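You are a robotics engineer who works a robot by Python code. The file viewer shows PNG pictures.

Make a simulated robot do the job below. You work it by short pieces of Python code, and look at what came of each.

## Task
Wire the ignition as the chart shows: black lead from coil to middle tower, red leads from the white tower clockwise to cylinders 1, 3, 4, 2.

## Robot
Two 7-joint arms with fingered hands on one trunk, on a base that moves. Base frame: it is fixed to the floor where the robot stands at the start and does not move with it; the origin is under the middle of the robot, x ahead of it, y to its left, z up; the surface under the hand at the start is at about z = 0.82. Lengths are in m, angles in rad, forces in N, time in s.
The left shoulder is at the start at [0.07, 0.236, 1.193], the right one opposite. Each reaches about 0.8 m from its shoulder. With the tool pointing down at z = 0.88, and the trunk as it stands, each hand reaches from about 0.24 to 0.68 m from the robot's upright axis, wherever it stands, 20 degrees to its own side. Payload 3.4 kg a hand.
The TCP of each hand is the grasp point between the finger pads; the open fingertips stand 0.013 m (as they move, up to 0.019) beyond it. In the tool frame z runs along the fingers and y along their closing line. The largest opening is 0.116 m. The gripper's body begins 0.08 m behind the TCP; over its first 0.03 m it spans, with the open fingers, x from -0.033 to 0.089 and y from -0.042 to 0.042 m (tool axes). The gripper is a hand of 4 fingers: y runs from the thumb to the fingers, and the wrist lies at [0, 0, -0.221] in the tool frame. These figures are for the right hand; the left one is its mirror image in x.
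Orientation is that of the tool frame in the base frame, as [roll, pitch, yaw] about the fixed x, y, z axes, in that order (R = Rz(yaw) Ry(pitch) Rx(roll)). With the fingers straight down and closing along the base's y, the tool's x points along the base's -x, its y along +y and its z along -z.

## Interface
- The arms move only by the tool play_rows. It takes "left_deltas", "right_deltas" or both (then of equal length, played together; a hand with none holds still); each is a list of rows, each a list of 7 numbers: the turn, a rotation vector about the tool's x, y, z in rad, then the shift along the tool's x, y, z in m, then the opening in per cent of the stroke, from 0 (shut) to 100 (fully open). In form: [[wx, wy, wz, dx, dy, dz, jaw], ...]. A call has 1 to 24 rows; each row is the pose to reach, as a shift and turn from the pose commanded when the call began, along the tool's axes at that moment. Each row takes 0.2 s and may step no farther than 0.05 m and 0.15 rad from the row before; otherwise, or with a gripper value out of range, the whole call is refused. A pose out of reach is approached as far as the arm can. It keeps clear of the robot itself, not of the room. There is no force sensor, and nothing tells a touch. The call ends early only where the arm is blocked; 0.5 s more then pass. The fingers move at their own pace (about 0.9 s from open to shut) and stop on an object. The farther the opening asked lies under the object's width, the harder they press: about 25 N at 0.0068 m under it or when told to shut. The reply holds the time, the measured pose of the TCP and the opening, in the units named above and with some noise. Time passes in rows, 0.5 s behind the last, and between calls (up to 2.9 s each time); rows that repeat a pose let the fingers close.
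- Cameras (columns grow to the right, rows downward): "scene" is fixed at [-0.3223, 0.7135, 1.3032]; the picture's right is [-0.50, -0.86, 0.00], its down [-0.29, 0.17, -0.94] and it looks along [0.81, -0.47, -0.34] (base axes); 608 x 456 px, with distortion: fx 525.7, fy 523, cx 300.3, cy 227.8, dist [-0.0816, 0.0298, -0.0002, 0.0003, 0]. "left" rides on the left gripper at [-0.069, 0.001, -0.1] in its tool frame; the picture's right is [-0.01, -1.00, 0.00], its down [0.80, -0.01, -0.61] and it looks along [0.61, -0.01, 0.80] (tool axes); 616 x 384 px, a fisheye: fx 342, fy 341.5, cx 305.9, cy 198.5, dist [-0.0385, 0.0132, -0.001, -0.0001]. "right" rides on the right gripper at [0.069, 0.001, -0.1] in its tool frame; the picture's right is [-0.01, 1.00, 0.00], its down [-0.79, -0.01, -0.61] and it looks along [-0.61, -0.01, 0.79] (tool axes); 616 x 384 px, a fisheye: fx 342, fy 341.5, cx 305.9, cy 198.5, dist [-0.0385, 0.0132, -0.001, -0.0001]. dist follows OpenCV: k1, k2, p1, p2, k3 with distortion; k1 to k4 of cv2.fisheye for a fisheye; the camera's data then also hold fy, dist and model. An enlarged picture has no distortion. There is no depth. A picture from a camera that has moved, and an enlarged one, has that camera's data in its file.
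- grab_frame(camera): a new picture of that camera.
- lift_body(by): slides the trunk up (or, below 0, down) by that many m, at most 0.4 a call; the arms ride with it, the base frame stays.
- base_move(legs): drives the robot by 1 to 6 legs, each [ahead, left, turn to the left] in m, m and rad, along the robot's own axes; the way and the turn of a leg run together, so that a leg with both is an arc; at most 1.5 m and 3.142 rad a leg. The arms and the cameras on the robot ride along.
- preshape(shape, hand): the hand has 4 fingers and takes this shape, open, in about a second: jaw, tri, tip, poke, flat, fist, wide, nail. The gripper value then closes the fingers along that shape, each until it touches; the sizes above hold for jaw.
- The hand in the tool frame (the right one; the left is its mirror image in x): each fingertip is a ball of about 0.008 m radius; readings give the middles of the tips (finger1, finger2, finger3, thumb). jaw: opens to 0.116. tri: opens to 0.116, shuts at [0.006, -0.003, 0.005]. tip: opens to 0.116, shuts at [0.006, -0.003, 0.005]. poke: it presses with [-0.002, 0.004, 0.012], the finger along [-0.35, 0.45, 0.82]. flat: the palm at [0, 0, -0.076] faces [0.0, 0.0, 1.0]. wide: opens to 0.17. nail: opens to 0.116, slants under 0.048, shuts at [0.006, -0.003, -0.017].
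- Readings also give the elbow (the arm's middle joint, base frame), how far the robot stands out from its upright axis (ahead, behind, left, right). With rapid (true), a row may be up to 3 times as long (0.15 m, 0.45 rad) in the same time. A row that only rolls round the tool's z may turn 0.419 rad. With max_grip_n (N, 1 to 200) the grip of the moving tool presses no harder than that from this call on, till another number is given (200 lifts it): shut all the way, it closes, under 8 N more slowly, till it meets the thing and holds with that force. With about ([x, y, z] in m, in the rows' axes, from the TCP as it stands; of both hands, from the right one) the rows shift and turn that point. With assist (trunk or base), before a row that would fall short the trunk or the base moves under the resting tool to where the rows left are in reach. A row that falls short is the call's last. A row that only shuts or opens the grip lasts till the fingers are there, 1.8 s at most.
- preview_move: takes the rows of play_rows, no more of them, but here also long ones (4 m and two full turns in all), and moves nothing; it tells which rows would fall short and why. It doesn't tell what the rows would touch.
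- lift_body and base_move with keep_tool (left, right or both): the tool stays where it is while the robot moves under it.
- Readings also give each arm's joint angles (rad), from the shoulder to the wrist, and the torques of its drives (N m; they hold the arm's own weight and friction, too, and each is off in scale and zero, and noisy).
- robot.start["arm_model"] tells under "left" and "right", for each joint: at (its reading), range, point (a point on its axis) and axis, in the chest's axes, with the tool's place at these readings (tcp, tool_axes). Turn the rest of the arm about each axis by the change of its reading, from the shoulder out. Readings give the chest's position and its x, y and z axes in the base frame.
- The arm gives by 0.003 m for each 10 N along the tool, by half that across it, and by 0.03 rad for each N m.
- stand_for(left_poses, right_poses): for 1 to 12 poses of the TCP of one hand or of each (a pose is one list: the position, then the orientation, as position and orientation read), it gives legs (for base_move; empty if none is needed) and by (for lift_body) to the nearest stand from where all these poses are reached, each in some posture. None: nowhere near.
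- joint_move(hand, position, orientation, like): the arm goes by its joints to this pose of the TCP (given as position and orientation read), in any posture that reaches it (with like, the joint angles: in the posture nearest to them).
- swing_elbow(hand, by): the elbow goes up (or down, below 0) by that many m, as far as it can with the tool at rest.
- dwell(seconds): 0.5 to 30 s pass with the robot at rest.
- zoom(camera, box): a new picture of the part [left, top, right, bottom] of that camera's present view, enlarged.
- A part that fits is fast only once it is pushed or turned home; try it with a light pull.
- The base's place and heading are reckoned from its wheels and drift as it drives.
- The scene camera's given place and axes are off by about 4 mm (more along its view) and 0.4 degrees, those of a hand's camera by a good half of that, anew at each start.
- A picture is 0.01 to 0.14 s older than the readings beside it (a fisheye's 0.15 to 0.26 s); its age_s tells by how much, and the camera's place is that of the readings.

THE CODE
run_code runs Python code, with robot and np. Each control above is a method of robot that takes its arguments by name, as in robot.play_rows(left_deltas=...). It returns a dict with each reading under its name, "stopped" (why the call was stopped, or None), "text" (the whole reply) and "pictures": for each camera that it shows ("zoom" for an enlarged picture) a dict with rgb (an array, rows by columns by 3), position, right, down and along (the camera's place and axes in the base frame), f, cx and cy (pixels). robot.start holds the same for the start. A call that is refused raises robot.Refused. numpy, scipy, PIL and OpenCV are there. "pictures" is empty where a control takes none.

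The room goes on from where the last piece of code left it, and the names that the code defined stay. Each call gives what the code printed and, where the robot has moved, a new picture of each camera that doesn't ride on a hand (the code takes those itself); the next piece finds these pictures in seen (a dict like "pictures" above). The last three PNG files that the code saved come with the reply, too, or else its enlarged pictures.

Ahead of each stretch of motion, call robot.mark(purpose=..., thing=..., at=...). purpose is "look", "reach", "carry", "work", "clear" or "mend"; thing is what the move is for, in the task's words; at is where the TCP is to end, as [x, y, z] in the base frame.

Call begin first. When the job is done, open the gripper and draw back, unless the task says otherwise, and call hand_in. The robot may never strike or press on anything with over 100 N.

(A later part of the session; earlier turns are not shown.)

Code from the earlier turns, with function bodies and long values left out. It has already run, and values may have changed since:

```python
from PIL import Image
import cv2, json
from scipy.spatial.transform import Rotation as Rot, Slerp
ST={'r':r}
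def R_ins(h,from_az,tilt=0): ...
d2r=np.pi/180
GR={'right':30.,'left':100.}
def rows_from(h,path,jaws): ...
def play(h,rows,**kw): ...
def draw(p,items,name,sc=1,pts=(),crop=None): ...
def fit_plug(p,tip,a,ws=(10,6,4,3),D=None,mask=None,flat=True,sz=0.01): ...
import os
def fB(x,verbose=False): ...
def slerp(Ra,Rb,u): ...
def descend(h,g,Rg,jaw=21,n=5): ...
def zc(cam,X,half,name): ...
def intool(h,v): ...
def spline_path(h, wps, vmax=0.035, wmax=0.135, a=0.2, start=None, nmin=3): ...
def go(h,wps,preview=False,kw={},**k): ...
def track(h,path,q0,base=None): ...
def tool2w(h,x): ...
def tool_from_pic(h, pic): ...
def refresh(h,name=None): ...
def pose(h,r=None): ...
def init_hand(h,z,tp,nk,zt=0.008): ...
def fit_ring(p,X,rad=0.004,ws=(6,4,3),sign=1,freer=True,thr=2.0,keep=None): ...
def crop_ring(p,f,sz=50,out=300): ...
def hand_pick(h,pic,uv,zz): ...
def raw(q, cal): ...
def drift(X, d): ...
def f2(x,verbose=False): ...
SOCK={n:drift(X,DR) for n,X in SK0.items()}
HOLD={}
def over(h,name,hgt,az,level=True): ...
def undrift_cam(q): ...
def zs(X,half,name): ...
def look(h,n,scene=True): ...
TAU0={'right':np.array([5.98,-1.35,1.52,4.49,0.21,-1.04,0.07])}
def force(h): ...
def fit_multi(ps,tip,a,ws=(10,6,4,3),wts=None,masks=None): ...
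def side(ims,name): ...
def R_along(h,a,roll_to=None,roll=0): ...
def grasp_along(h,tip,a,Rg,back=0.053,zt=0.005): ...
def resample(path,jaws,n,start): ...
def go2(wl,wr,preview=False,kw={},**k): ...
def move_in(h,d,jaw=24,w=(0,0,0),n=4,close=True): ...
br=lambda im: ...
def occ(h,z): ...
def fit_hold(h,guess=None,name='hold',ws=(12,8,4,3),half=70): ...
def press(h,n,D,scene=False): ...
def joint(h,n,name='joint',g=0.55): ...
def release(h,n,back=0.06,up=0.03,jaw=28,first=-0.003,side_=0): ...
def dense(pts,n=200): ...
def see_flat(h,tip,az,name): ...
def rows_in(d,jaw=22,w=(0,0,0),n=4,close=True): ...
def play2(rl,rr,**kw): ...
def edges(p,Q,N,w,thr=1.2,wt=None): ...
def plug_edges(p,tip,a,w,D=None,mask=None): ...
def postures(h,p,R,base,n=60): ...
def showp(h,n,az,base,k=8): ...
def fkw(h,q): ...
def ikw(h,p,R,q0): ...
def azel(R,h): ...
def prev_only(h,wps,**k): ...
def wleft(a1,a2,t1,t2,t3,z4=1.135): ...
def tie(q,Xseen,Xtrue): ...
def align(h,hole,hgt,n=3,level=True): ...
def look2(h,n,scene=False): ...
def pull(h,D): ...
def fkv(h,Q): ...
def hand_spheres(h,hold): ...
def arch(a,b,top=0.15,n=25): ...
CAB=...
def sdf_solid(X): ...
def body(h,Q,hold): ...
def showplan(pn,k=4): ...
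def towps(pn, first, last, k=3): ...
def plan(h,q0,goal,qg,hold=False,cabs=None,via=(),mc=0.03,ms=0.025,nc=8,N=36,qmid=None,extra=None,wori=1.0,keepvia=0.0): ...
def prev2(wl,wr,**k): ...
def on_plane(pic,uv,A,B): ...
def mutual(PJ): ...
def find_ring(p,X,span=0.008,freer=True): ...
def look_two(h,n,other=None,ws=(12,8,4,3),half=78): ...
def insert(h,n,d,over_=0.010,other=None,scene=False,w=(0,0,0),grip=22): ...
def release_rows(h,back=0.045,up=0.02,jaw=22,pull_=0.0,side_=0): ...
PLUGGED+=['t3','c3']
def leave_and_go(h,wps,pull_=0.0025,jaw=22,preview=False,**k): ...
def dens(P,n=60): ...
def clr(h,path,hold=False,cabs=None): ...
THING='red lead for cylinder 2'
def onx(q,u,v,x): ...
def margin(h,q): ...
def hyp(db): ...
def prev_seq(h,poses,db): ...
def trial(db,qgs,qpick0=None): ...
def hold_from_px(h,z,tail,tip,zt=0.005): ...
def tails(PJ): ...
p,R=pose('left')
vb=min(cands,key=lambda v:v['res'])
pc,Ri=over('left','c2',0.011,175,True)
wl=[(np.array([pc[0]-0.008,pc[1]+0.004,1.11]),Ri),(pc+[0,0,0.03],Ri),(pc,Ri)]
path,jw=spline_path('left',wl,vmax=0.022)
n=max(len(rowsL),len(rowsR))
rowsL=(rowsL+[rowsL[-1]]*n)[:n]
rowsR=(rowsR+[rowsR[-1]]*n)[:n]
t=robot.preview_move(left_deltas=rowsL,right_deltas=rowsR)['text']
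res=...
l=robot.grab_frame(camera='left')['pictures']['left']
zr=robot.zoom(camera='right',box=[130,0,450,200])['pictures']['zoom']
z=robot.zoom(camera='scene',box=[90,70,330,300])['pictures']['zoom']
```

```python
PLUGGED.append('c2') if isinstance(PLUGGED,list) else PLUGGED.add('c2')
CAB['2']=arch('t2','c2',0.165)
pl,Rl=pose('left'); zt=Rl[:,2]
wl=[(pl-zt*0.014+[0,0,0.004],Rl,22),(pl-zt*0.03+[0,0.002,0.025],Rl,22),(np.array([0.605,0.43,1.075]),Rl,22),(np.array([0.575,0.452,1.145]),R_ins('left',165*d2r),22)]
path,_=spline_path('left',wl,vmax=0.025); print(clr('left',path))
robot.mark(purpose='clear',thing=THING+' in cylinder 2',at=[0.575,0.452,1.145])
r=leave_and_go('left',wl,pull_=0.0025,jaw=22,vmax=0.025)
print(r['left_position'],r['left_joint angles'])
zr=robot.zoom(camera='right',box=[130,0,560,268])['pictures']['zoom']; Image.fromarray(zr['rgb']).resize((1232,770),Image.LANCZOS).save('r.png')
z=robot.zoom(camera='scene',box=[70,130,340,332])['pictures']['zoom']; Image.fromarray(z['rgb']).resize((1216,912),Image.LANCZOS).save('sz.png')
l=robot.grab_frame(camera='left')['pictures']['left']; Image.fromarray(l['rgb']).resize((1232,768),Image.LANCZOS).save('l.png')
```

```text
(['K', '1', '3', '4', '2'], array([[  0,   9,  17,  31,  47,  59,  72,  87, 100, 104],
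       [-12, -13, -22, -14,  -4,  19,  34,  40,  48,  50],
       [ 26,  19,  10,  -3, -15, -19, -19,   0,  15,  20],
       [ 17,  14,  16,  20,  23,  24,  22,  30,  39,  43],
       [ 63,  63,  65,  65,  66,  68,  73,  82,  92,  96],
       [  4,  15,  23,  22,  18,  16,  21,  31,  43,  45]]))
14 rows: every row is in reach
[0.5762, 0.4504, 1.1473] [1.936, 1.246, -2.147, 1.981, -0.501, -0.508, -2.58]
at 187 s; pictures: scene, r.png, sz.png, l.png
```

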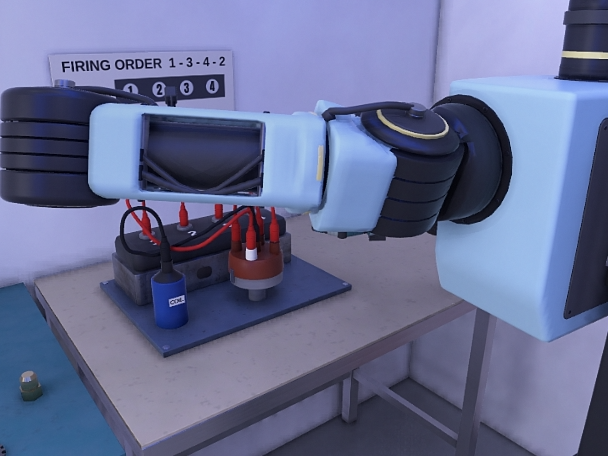

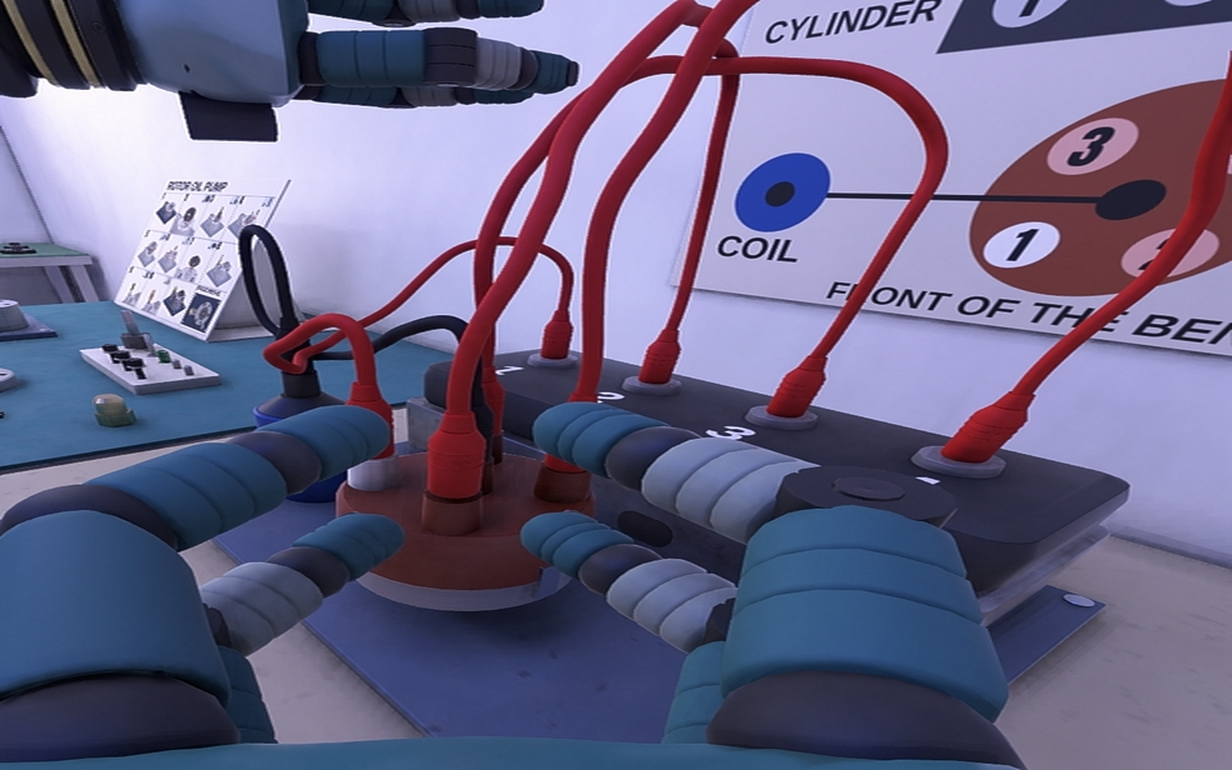

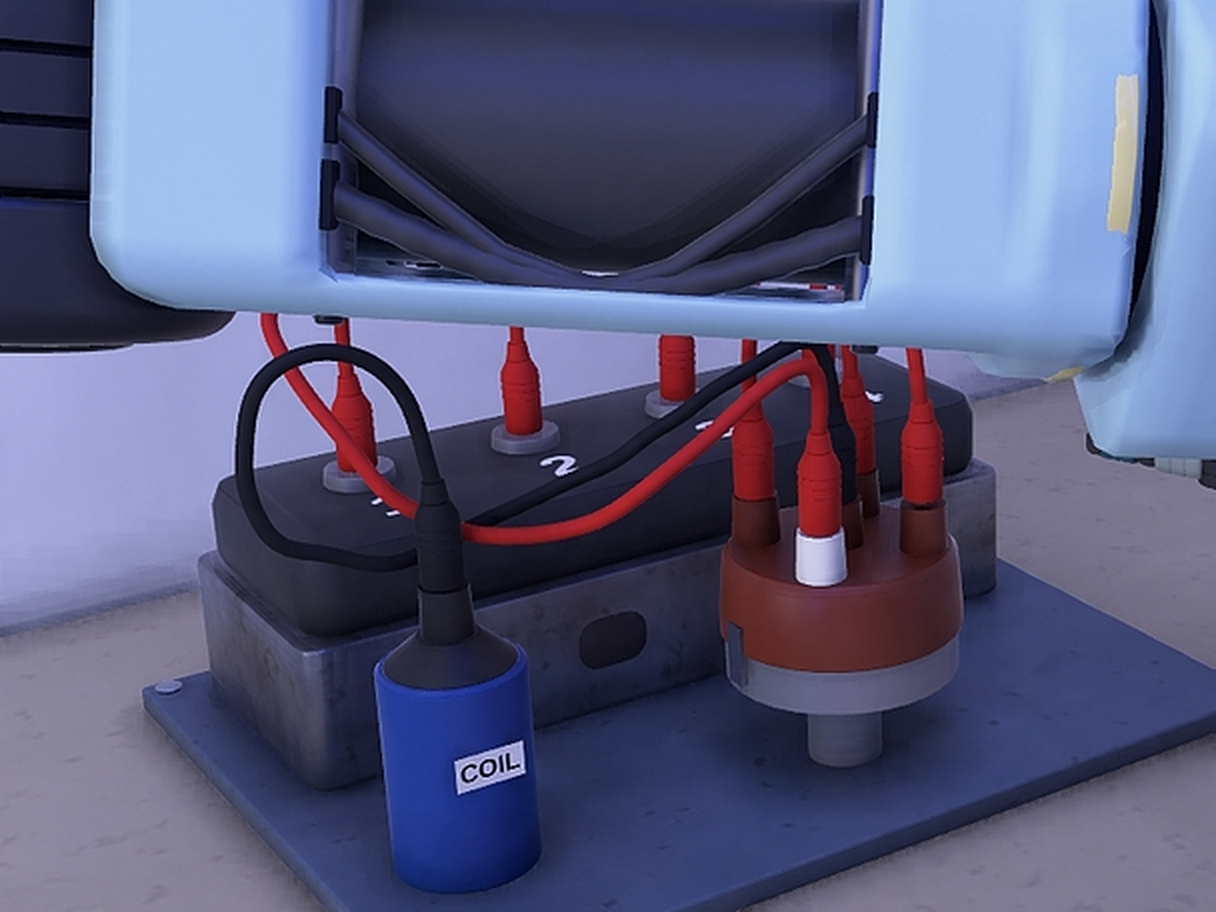

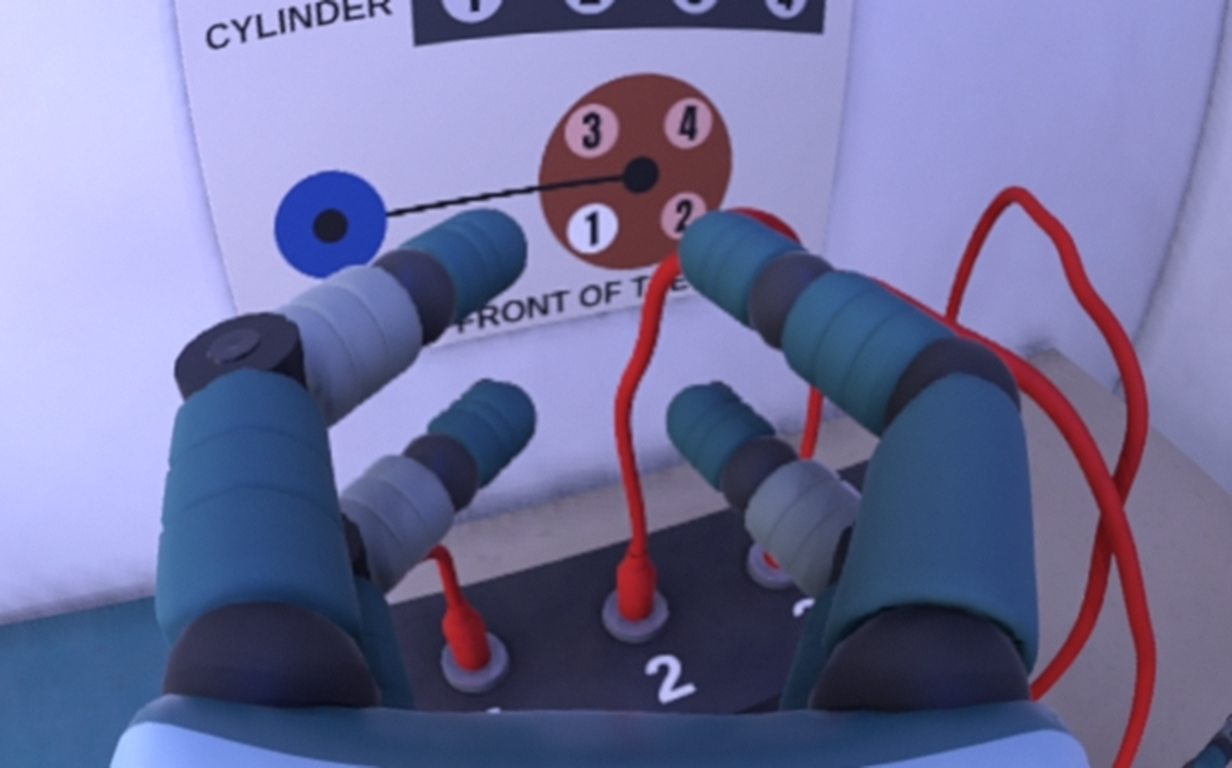

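```python
def tile(ims,name,cols,sz=400):
    ims=[cv2.resize(np.clip((i/255.)**0.7*255,0,255).astype(np.uint8),(sz,int(sz*i.shape[0]/i.shape[1])),interpolation=cv2.INTER_AREA) for i in ims]
    H_=max(i.shape[0] for i in ims); ims=[np.pad(i,((0,H_-i.shape[0]),(0,0),(0,0))) for i in ims]
    while len(ims)%cols: ims.append(np.zeros_like(ims[0]))
    Image.fromarray(np.vstack([np.hstack(ims[i:i+cols]) for i in range(0,len(ims),cols)])).save(name+'.png')
A=[zc('right',SOCK[n]+[0,0,0.012],hf,'tmp')['rgb'] for n,hf in (('c1',17),('c2',20),('c3',24),('c4',28),('t2',32),('coil',17))]
Bs=[zs(SOCK[n]+[0,0,0.012],hf,'tmp')['rgb'] for n,hf in (('coil',26),('mid',38),('c1',22),('c2',22))]
os.remove('tmp.png'); tile(A,'chkR',3); tile(Bs,'chkS',2,600)
```

```text
at 187 s; pictures: chkR.png, chkS.png
```

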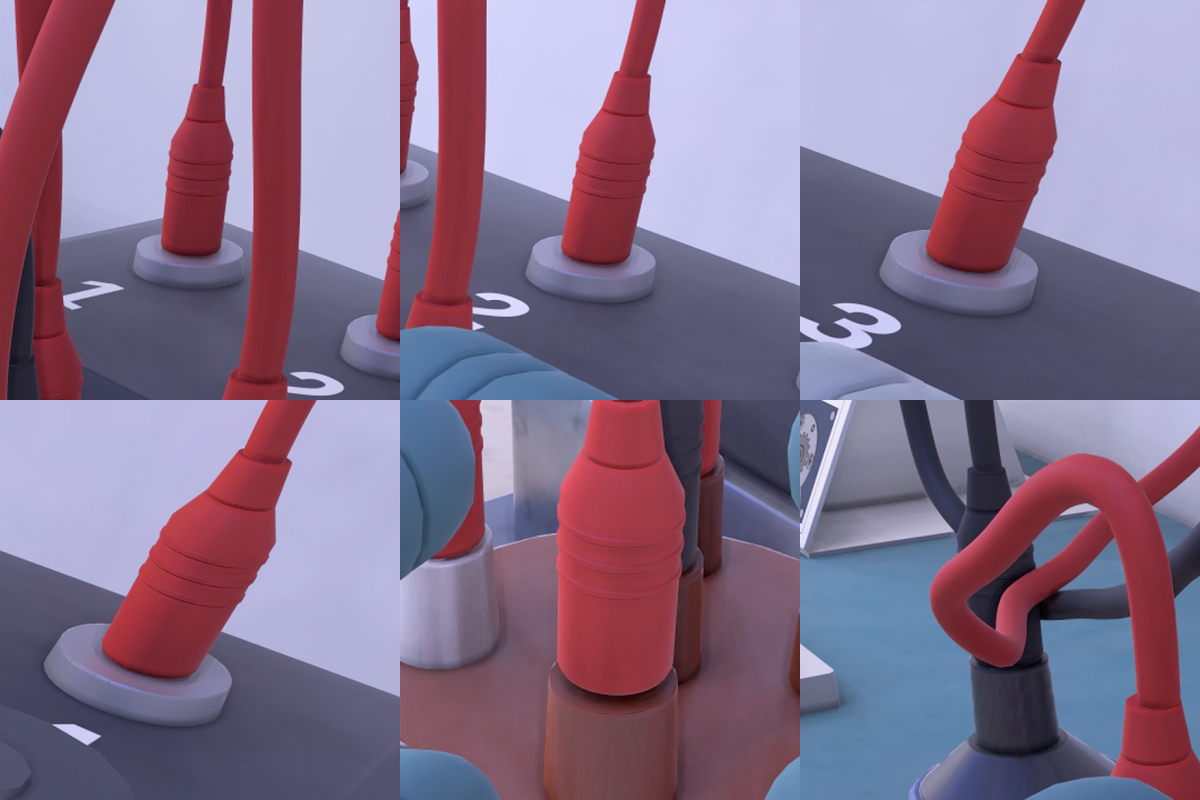

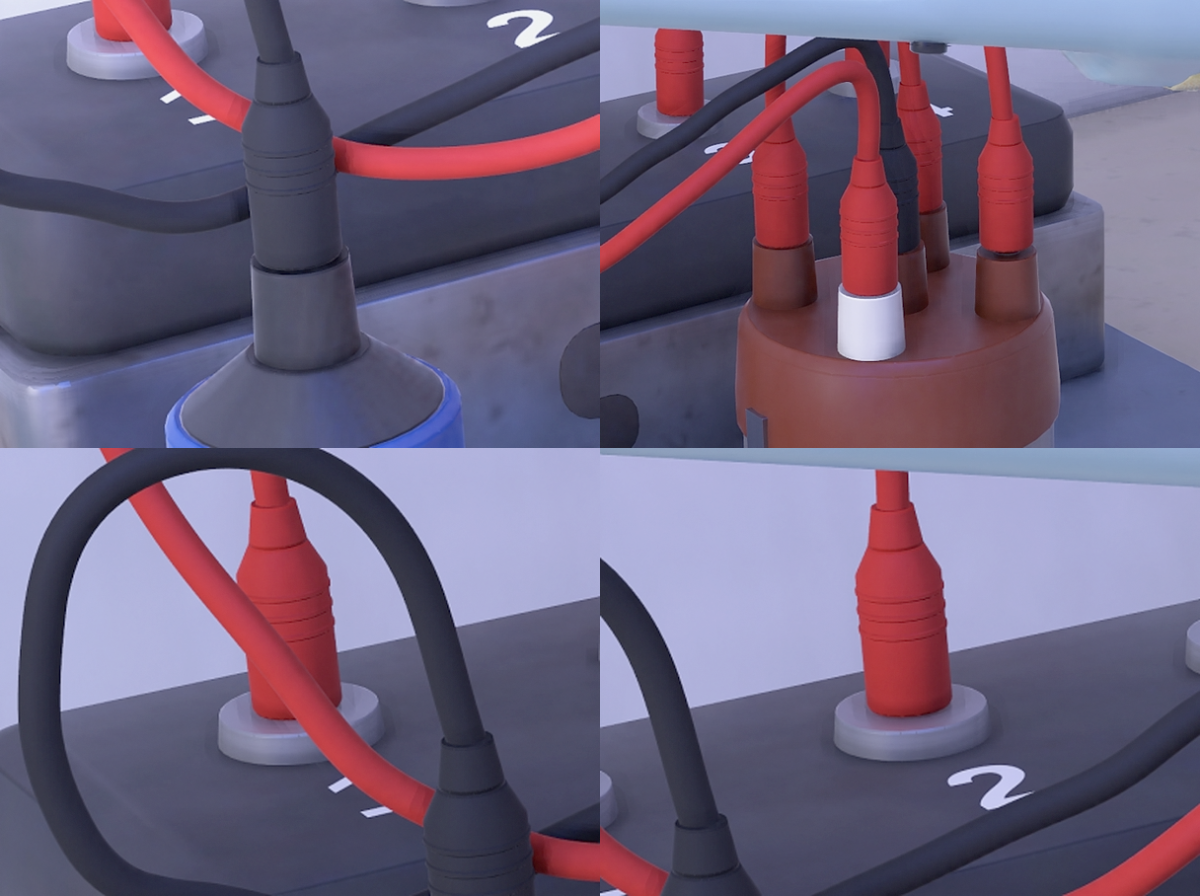

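```python
q=zs(SOCK['t2']+[0,0,0.006],16,'tmp'); q2=zs(SOCK['white']+[0,0,0.006],16,'tmp'); q3=zs(SOCK['t3']+[0,0,0.006],16,'tmp'); q4=zs((SOCK['t4']+SOCK['mid'])/2+[0,0,0.006],16,'tmp'); tile([q['rgb'],q2['rgb'],q3['rgb'],q4['rgb']],'chkS',2,600)
zr=zc('right',SOCK['t2']+[0,0,0.012],40,'tmp'); os.remove('tmp.png')
vv=fit_plug(occ('right',zr),SOCK['t2']-[0,0,0.014],np.array([0,0,-1.]),ws=(20,12,8,5,3),flat=False,sz=0.05); print(vv['tip'],vv['a'],vv['res'],'depth',(SOCK['t2'][2]-vv['tip'][2])*1e3)
draw(zr,[vv],'fit2')
```

```text
[0.4735 0.3033 0.9368] [ 0.0107  0.0434 -0.999 ] 0.5956160416341252 depth 13.36015011164493
at 187 s; pictures: chkS.png, fit2.png
```

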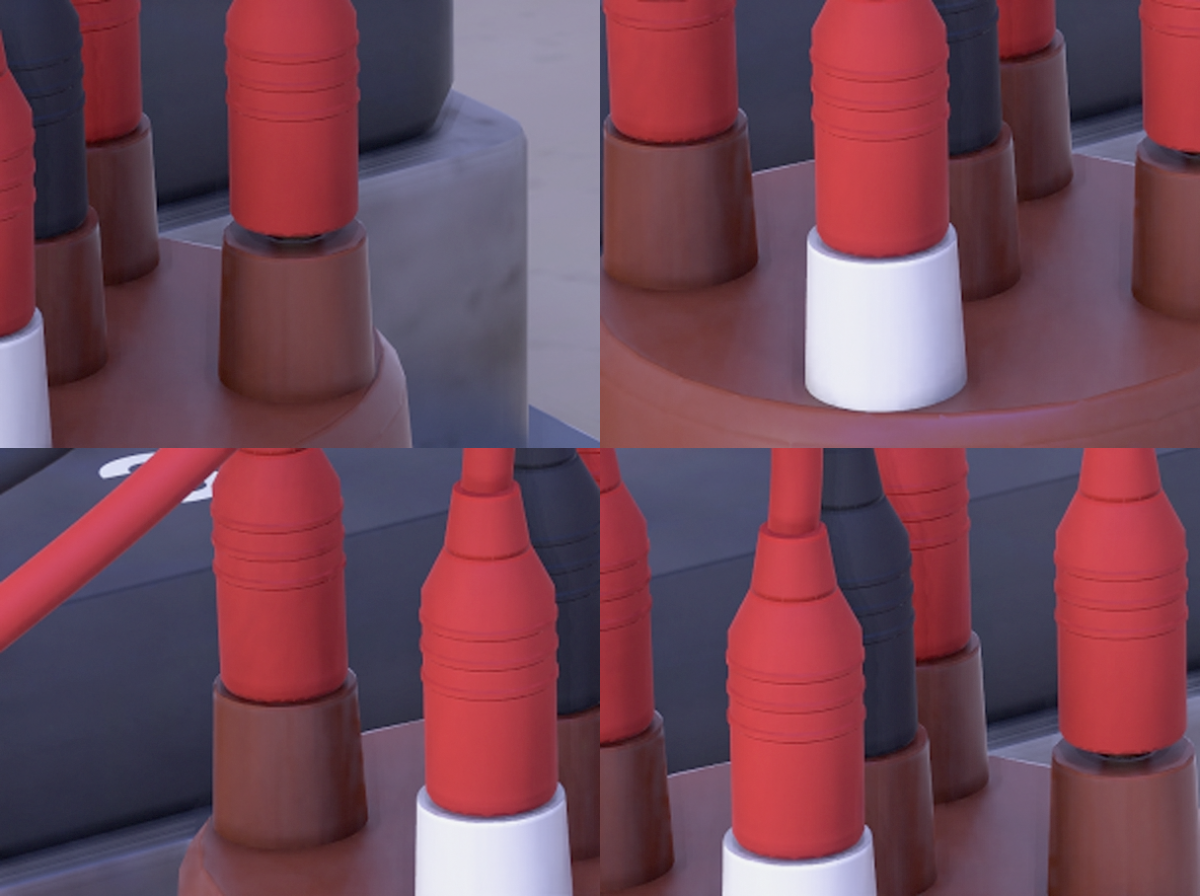

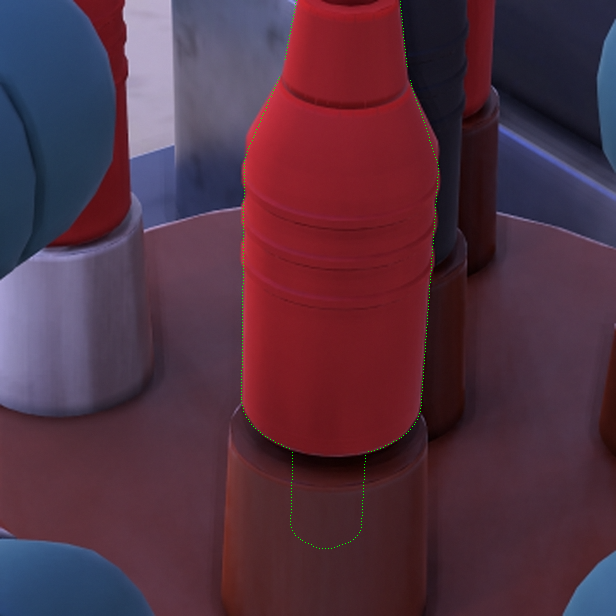

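```python
p0,R0=pose('right'); Rg=R_ins('right',-118*d2r); tipw=vv['tip']+np.array([-0.0003,-0.0005,0]); g=tipw-Rg@np.array([-0.0525,0,0.0045])
w=Rot.from_matrix(R0.T@Rg).as_rotvec(); d=R0.T@(g-p0); print(g,w,d)
rows=rows_in(d,jaw=20,w=w,n=5)
t=robot.preview_move(right_deltas=rows+[[*w,d[0]-0.016,d[1],d[2],0]])['text']; print(t.split('\n')[0])
if 'every row' in t:
    robot.mark(purpose='mend',thing=THING+': plug standing proud in its tower',at=g.tolist())
    r=play('right',rows,max_grip_n=22); print(r['right_position'],r['right_fingertips']); TAU0['right']=np.array(r['right_joint torques'])
    HOLD['right']=(np.array([-0.0525,0,0.0045]),np.array([-1.,0,0])); look2('right','t2',True)
```

```text
[0.4711 0.2989 0.9893] [0.0082 0.0063 0.0404] [-0.0142 -0.0009  0.0764]
every row is in reach
[0.4699, 0.2977, 0.9889] [[0.0188, 0.0103, 0.0064], [-0.0193, 0.0152, 0.0045], [-0.0189, -0.0109, 0.0037], [0.0175, -0.0071, 0.0067]]
TCP [0.4693 0.299  0.9903] [[0.0188, 0.0103, 0.0064], [-0.0193, 0.0152, 0.0045], [-0.0189, -0.0109, 0.0037], [0.0175, -0.0071, 0.0067]]
at 191 s; pictures: scene, joint.png, sK1.png
```

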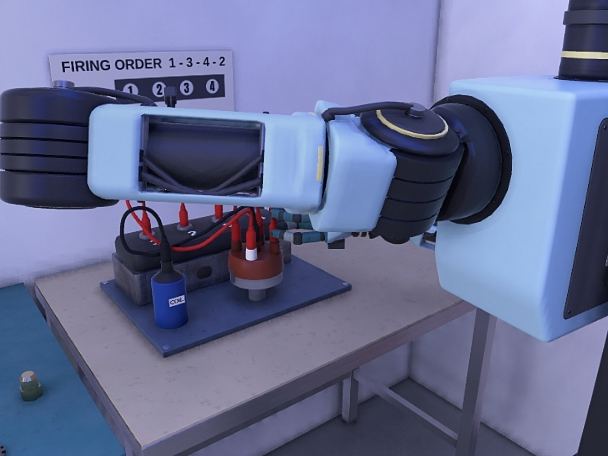

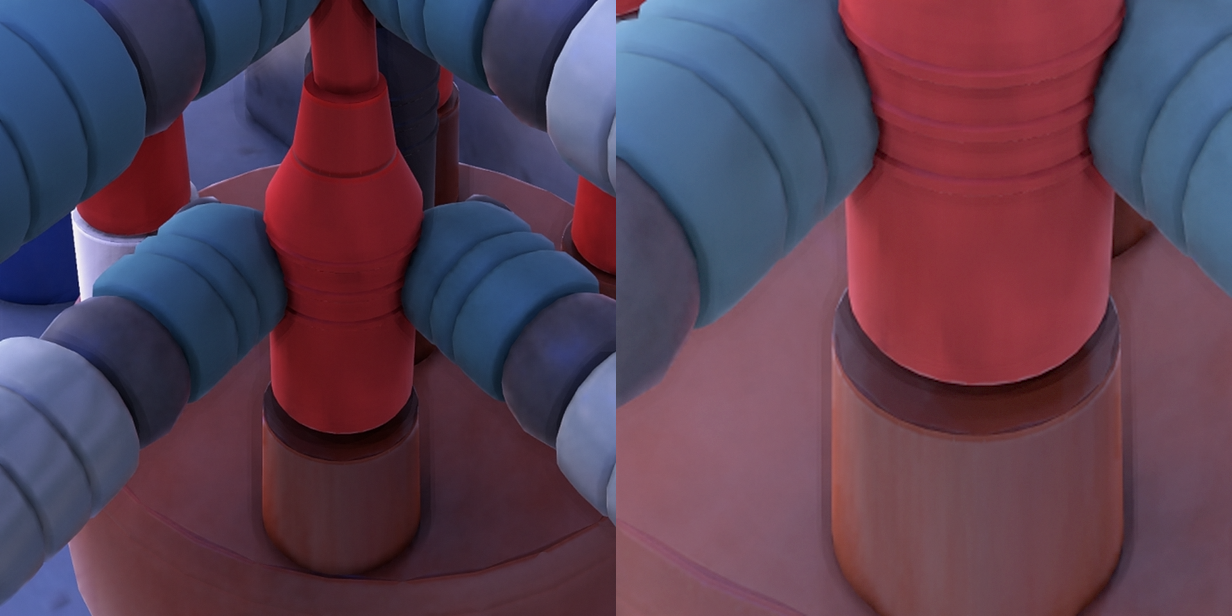

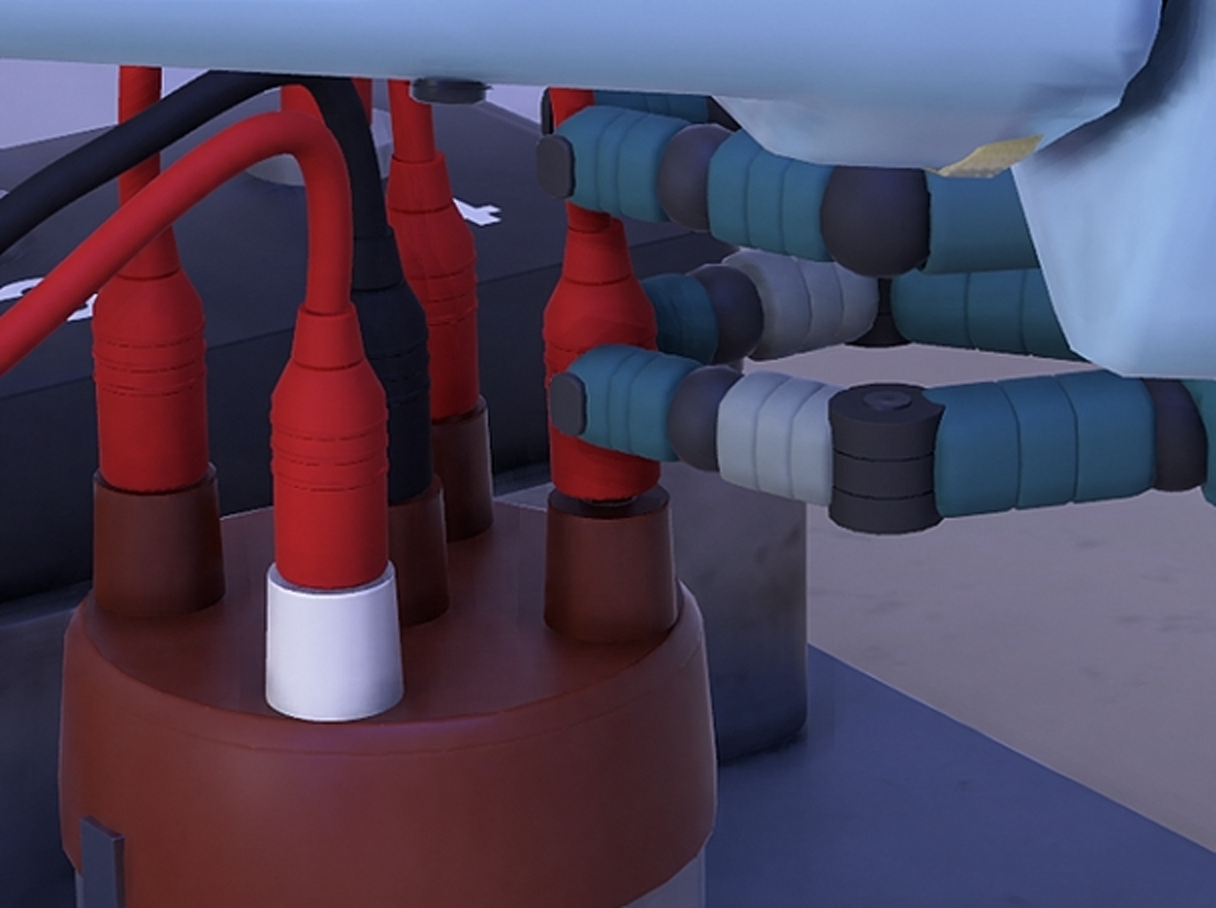

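```python
robot.mark(purpose='mend',thing=THING+': press home in its tower',at=(pose('right')[0]-[0,0,0.005]).tolist())
p0,R0=pose('right'); dn=R0.T@np.array([0,0,-1.])
r=play('right',[[0,0,0,*map(float,dn*x),0] for x in (0.005,0.012,0.0165)]); print('z',r['right_position'][2],'force',force('right')); look2('right','t2',True)
```

```text
z 0.9867 force [ -0.3  -0.4 -27. ]
TCP [0.4686 0.2974 0.9856] [[0.0188, 0.0103, 0.0064], [-0.0193, 0.0152, 0.0045], [-0.0189, -0.0109, 0.0037], [0.0175, -0.0071, 0.0067]]
at 192 s; pictures: scene, joint.png, sK1.png
```

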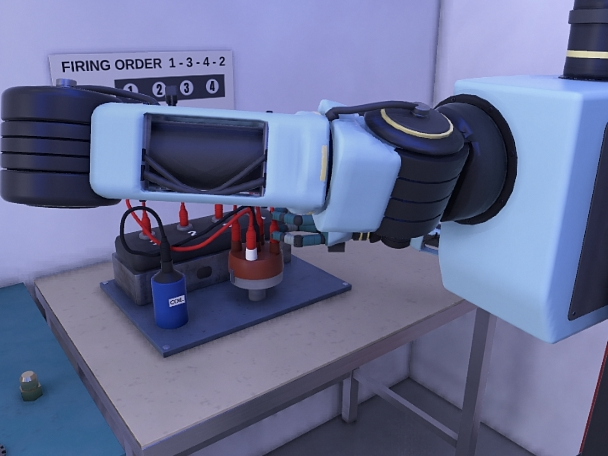

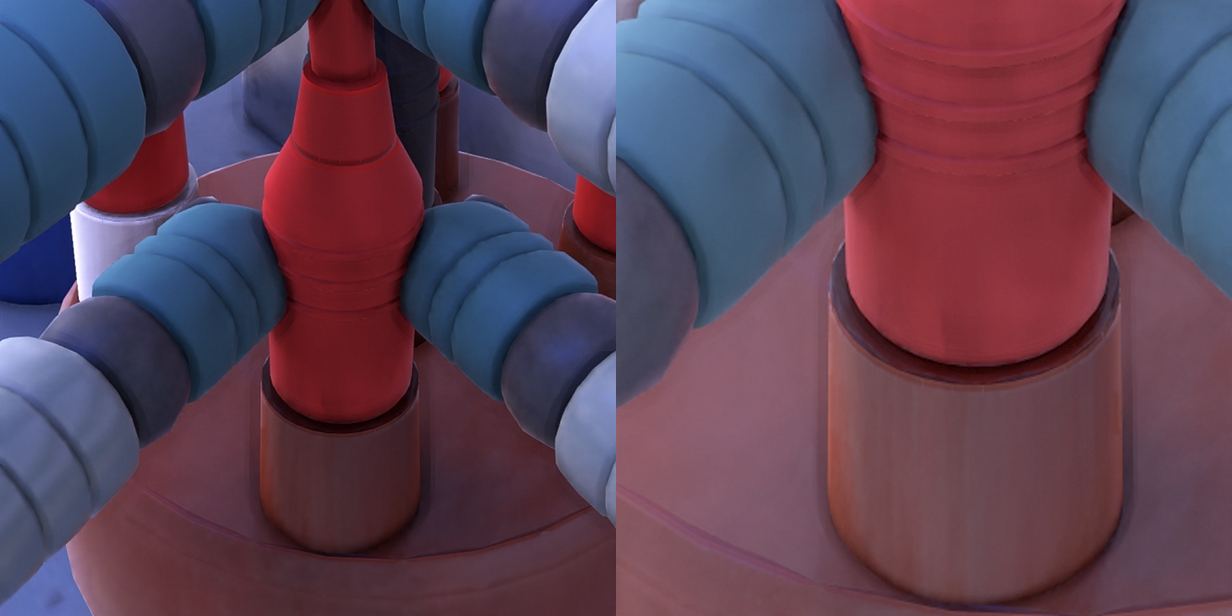

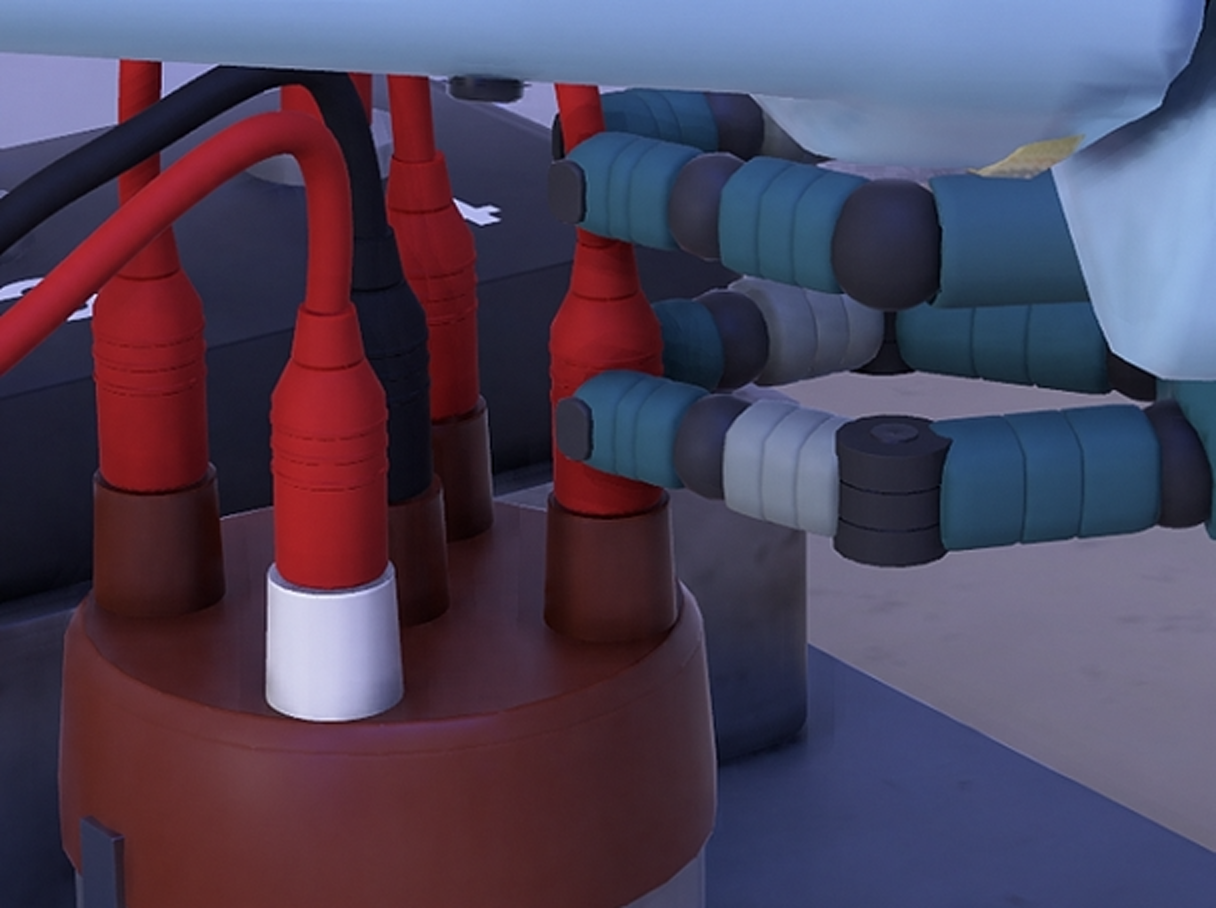

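```python
robot.mark(purpose='work',thing='light pull on '+THING+' in its tower',at=(pose('right')[0]+[0,0,0.002]).tolist())
r=pull('right',0.0155); look2('right','t2',True)
```

```text
pull: z 0.9879 force [4.3 1.8 1.4]
TCP [0.4694 0.297  0.9874] [[0.0188, 0.0103, 0.0064], [-0.0193, 0.0152, 0.0045], [-0.0198, -0.0101, 0.005], [0.0175, -0.0071, 0.0067]]
at 193 s; pictures: scene, joint.png, sK1.png
```

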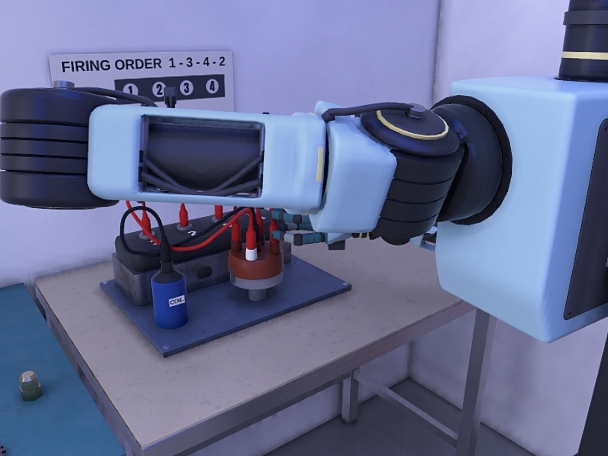

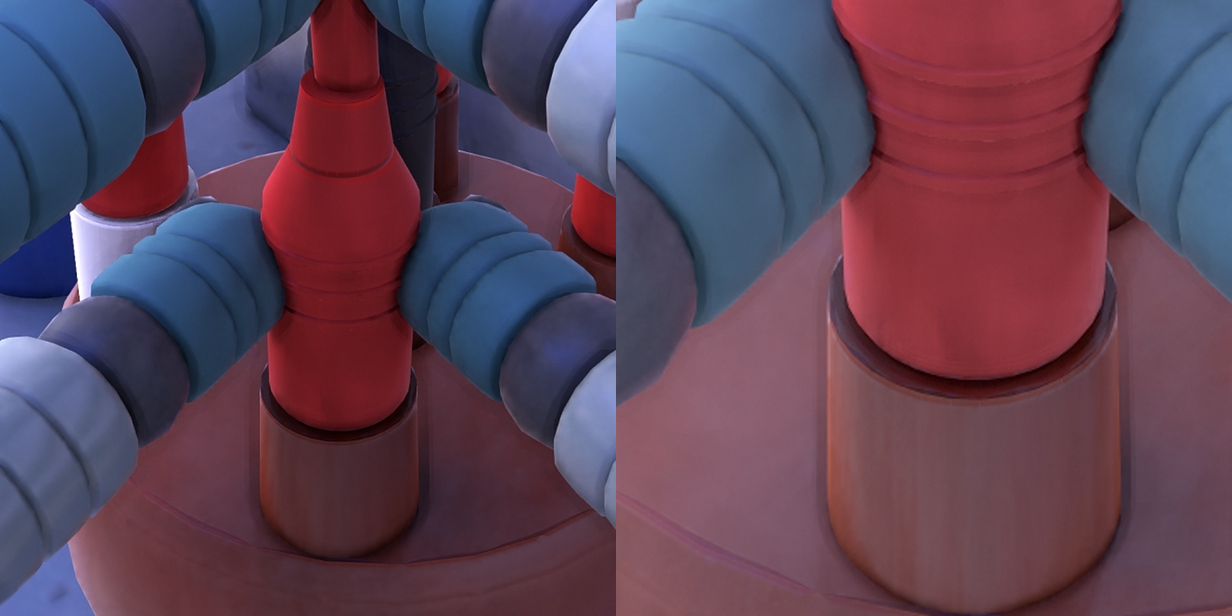

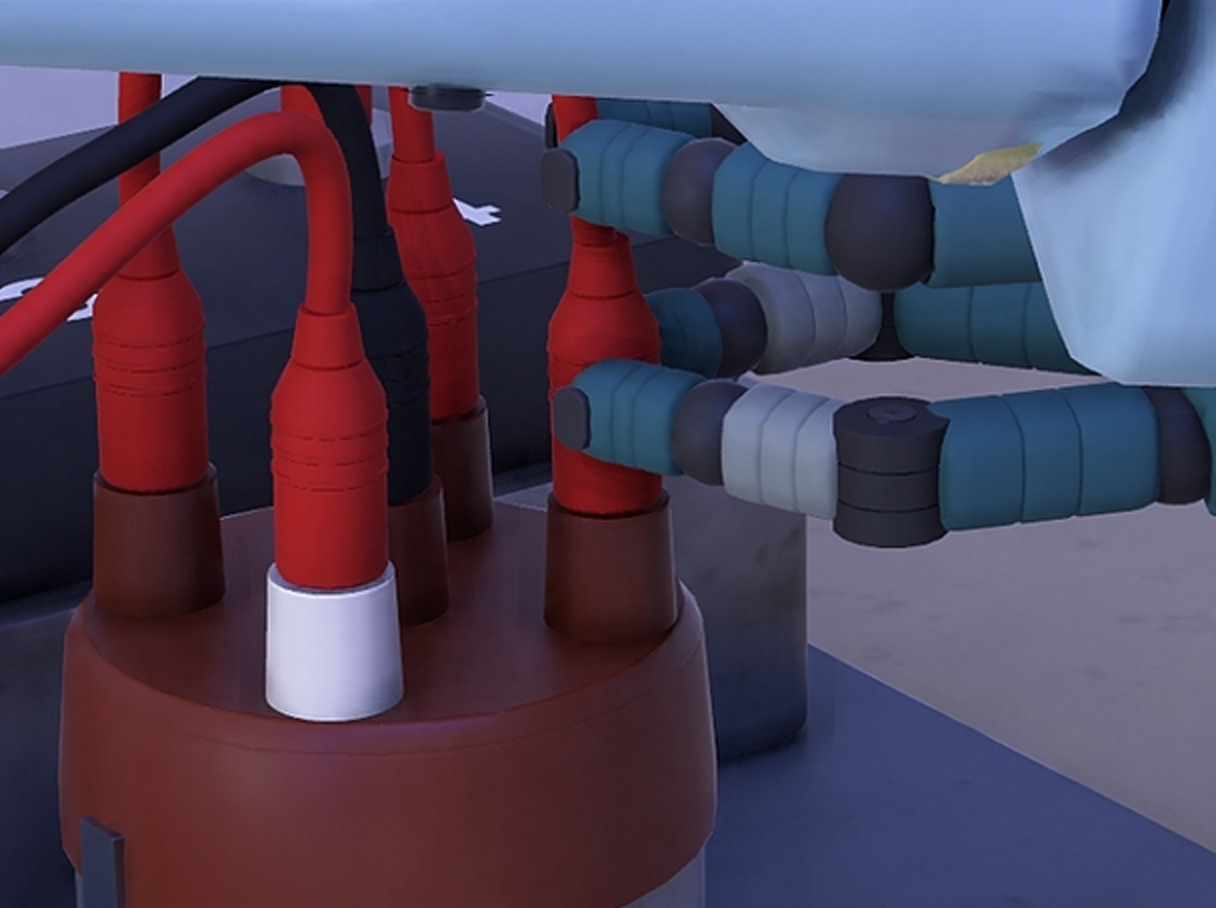

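```python
pl,Rl=pose('left'); pr,Rr_=pose('right'); up=np.array([0,0,1.])
RLf=R_ins('left',137*d2r,15*d2r); pLf=np.array([0.39,0.475,1.185])
wl=[(np.array([0.50,0.468,1.17]),slerp(Rl,RLf,0.45),30),(pLf,RLf,60)]
zt=Rr_[:,2]; GR['right']=20; b=pr-up*0.0012
wr=[(b-zt*0.015,Rr_,20),(b-zt*0.06+up*0.008,Rr_,25),(b-zt*0.15+up*0.045,Rr_,60)]
pR,jR=spline_path('right',wr,start=(b,Rr_)); pR=[(pr+up*0.0022,Rr_)]*2+[(b,Rr_)]*4+pR; jR=[0,0,0,0,11,20]+jR
pLp,jL=spline_path('left',wl,vmax=0.025); print(clr('left',pLp)); n=len(pR); print(len(pLp),n)
pLp=[(pl,Rl)]*(n-len(pLp))+pLp; jL=[22]*(n-len(jL))+jL
rowsL=rows_from('left',pLp,jL); rowsR=rows_from('right',pR,jR)
t=robot.preview_move(left_deltas=rowsL,right_deltas=rowsR)['text']; print(t)
if 'every row' in t and len(rowsL)==len(rowsR):
    robot.mark(purpose='clear',thing='the wired ignition',at=pR[-1][0].tolist())
    r=play2(rowsL,rowsR); print(r['stopped'],r['left_position'],r['right_position'])
    A=[zs(SOCK[n_]+[0,0,0.008],16,'tmp')['rgb'] for n_ in ('t2','white','t3','mid','coil','c1','c2','c3')]+[zc('right',SOCK['c4']+[0,0,0.012],22,'tmp')['rgb'][80:530]]
    os.remove('tmp.png'); tile(A,'chkS',3)
    z=robot.zoom(camera='scene',box=[70,110,370,335])['pictures']['zoom']; Image.fromarray(z['rgb']).resize((1216,912),Image.LANCZOS).save('sz.png')
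    l=robot.grab_frame(camera='left')['pictures']['left']; rr_=robot.grab_frame(camera='right')['pictures']['right']; side([l['rgb'],rr_['rgb']],'lr')
```

```text
(['K', '1', '3', '4', '2'], array([[108, 119, 136, 151, 154, 158, 164, 172, 179, 182],
       [ 53,  61,  68,  73,  81,  89, 101, 114, 126, 130],
       [ 26,  41,  51,  56,  60,  68,  81,  96, 109, 113],
       [ 46,  61,  79,  92, 107, 125, 144, 164, 179, 183],
       [100, 112, 130, 144, 156, 171, 187, 204, 217, 222],
       [ 48,  62,  79,  95, 111, 127, 144, 161, 175, 179]]))
10 12
left hand would fall short: row 6, 7, 8, 9, 10, 11, 12 (row 6: joint 3, 7 at its end (1 is at the shoulder); short by 0.014 m and 0.035 rad; another posture of the arm reaches the last pose; with assist the robot looks for a place from which the rows are in reach)
left fingertips at the last pose, as now bent (base frame): [[0.411, 0.482, 1.203], [0.404, 0.489, 1.166], [0.375, 0.459, 1.166], [0.382, 0.452, 1.203]]
right fingertips at the last pose, as now bent (base frame): [[0.413, 0.165, 1.052], [0.415, 0.162, 1.014], [0.393, 0.175, 1.014], [0.397, 0.174, 1.051]]
at 193 s; pictures: scene
```

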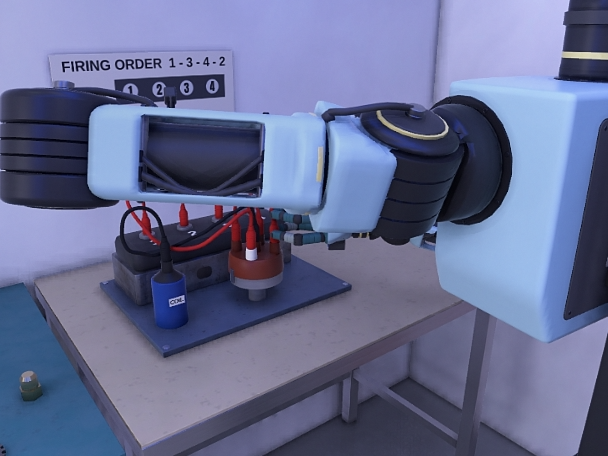

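```python
for az,tilt,pf in ((125,-3,(0.40,0.47,1.20)),(130,0,(0.42,0.48,1.19)),(120,0,(0.40,0.46,1.19)),(135,-5,(0.43,0.48,1.22)),(130,5,(0.41,0.47,1.17))):
    RLf=R_ins('left',az*d2r,tilt*d2r); pLf=np.array(pf); wl=[(pl*0.55+pLf*0.45+[0,0.006,0.003],slerp(Rl,RLf,0.45),30),(pLf,RLf,60)]
    pLp,jL=spline_path('left',wl,vmax=0.025); T=track('left',pLp,ST['r']['left_joint angles'])
    print(az,tilt,pf,len(pLp),robot.preview_move(left_deltas=rows_from('left',pLp,jL))['text'].split('\n')[0][:90],T[-1][0].round(2),T[-1][2].round(2),clr('left',pLp)[1][:,-1])
```

```text
125 -3 (0.4, 0.47, 1.2) 10 every row is in reach [ 1.09  1.82 -1.19  2.04 -2.86 -0.75 -0.24] [-0.03  0.69  1.22] [186 121 112 169 212 167]
130 0 (0.42, 0.48, 1.19) 9 every row is in reach [ 0.96  1.82 -1.07  2.03 -2.86 -0.65 -0.24] [-0.02  0.69  1.23] [175 106  96 163 205 162]
120 0 (0.4, 0.46, 1.19) 10 every row is in reach [ 0.73  1.81 -0.86  1.99 -2.86 -0.83 -0.24] [-0.01  0.69  1.24] [176 112 102 159 200 157]
135 -5 (0.43, 0.48, 1.22) 9 every row is in reach [ 1.34  1.8  -1.35  2.08 -2.86 -0.51 -0.23] [-0.03  0.69  1.21] [201 128 118 167 208 160]
130 5 (0.41, 0.47, 1.17) 9 left hand would fall short: row 4 (row 4: the arm can't take that pose from this posture;  [ 0.8   1.88 -0.95  2.09 -2.86 -0.62 -0.25] [-0.03  0.69  1.25] [160  98  86 156 200 159]
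at 193 s; pictures: scene
```

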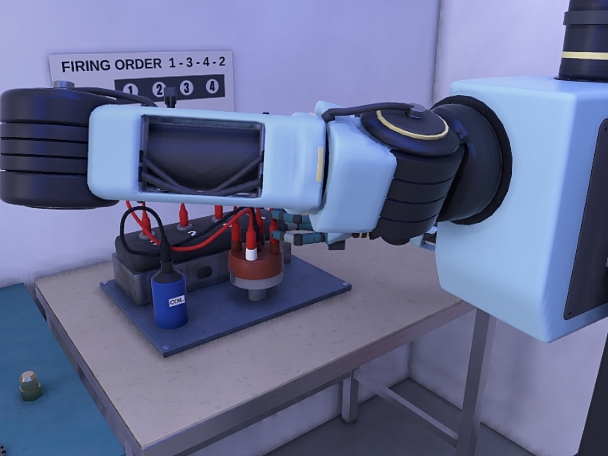

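```python
q0=np.array(ST['r']['left_joint angles'])
for az,tilt,pf in ((160,-15,(0.50,0.49,1.26)),(150,-15,(0.47,0.48,1.25)),(145,-18,(0.45,0.47,1.25)),(150,-22,(0.46,0.48,1.27))):
    RLf=R_ins('left',az*d2r,tilt*d2r); pLf=np.array(pf); wl=[(pl*0.55+pLf*0.45+[-0.005,0.004,-0.005],slerp(Rl,RLf,0.45),30),(pLf,RLf,60)]
    pLp,jL=spline_path('left',wl,vmax=0.025); T=track('left',pLp,q0); Q=np.array([q0]+[t_[0] for t_ in T])
    print(az,tilt,pf,len(pLp),robot.preview_move(left_deltas=rows_from('left',pLp,jL))['text'].split('\n')[0][:60],T[-1][0].round(2),np.abs(np.diff(Q,axis=0)).max().round(2),T[-1][2].round(2),clr('left',pLp)[1][:,-1],clr('left',pLp)[1].min(1))
```

```text
160 -15 (0.5, 0.49, 1.26) 8 every row is in reach [ 2.03  1.61 -2.    2.16 -0.88 -0.3  -2.29] 0.07 [0.02 0.7  1.19] [204 139 130 151 195 141] [109  52  25  47 100  48]
150 -15 (0.47, 0.48, 1.25) 8 every row is in reach [ 1.95  1.71 -1.94  2.16 -1.88 -0.23 -1.29] 0.31 [0.   0.7  1.18] [203 144 133 153 197 144] [108  52  25  47 100  48]
145 -18 (0.45, 0.47, 1.25) 9 every row is in reach [ 1.87  1.74 -1.89  2.18 -2.11 -0.35 -1.07] 0.3 [-0.01  0.7   1.18] [204 146 133 159 199 149] [107  52  24  46  99  47]
150 -22 (0.46, 0.48, 1.27) 9 every row is in reach [ 1.93  1.71 -1.94  2.18 -1.75 -0.37 -1.43] 0.2 [-0.    0.7   1.18] [212 153 146 170 211 159] [108  52  25  46  99  47]
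at 193 s; pictures: scene
```

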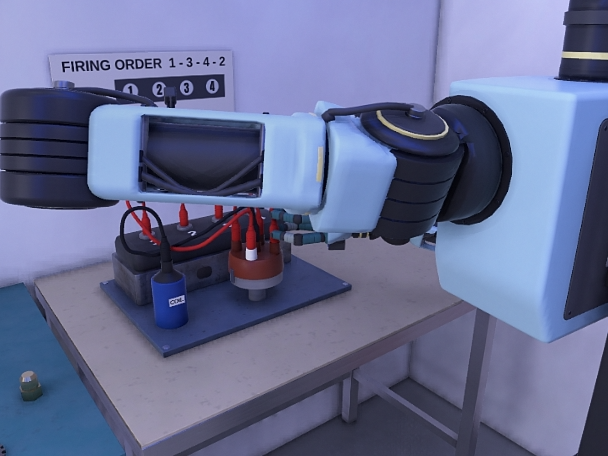

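```python
pr,Rr_=pose('right'); zt=Rr_[:,2]; GR['right']=20; b=pr-up*0.0012
wr=[(b-zt*0.015,Rr_,20),(b-zt*0.06+up*0.008,Rr_,25),(b-zt*0.15+up*0.045,Rr_,60)]
pR,jR=spline_path('right',wr,start=(b,Rr_)); pR=[(pr+up*0.0022,Rr_)]*2+[(b,Rr_)]*3+pR; jR=[0,0,0,11,20]+jR
rowsR=rows_from('right',pR,jR); t=robot.preview_move(right_deltas=rowsR)['text']; print(t.split('\n')[0])
if 'every row' in t:
    robot.mark(purpose='clear',thing=THING+' in its tower',at=pR[-1][0].tolist())
    r=play('right',rowsR); print(r['right_position'])
    A=[zs(SOCK[n_]+[0,0,0.008],16,'tmp')['rgb'] for n_ in ('t2','white','t3','mid','coil','c1','c2','c3')]+[zc('right',SOCK['c4']+[0,0,0.012],22,'tmp')['rgb'][80:530]]
    os.remove('tmp.png'); tile(A,'chkS',3)
    rr_=robot.grab_frame(camera='right')['pictures']['right']; Image.fromarray(rr_['rgb']).resize((1232,768),Image.LANCZOS).save('r.png')
```

```text
every row is in reach
[0.4, 0.1643, 1.0322]
at 196 s; pictures: scene, chkS.png, r.png
```

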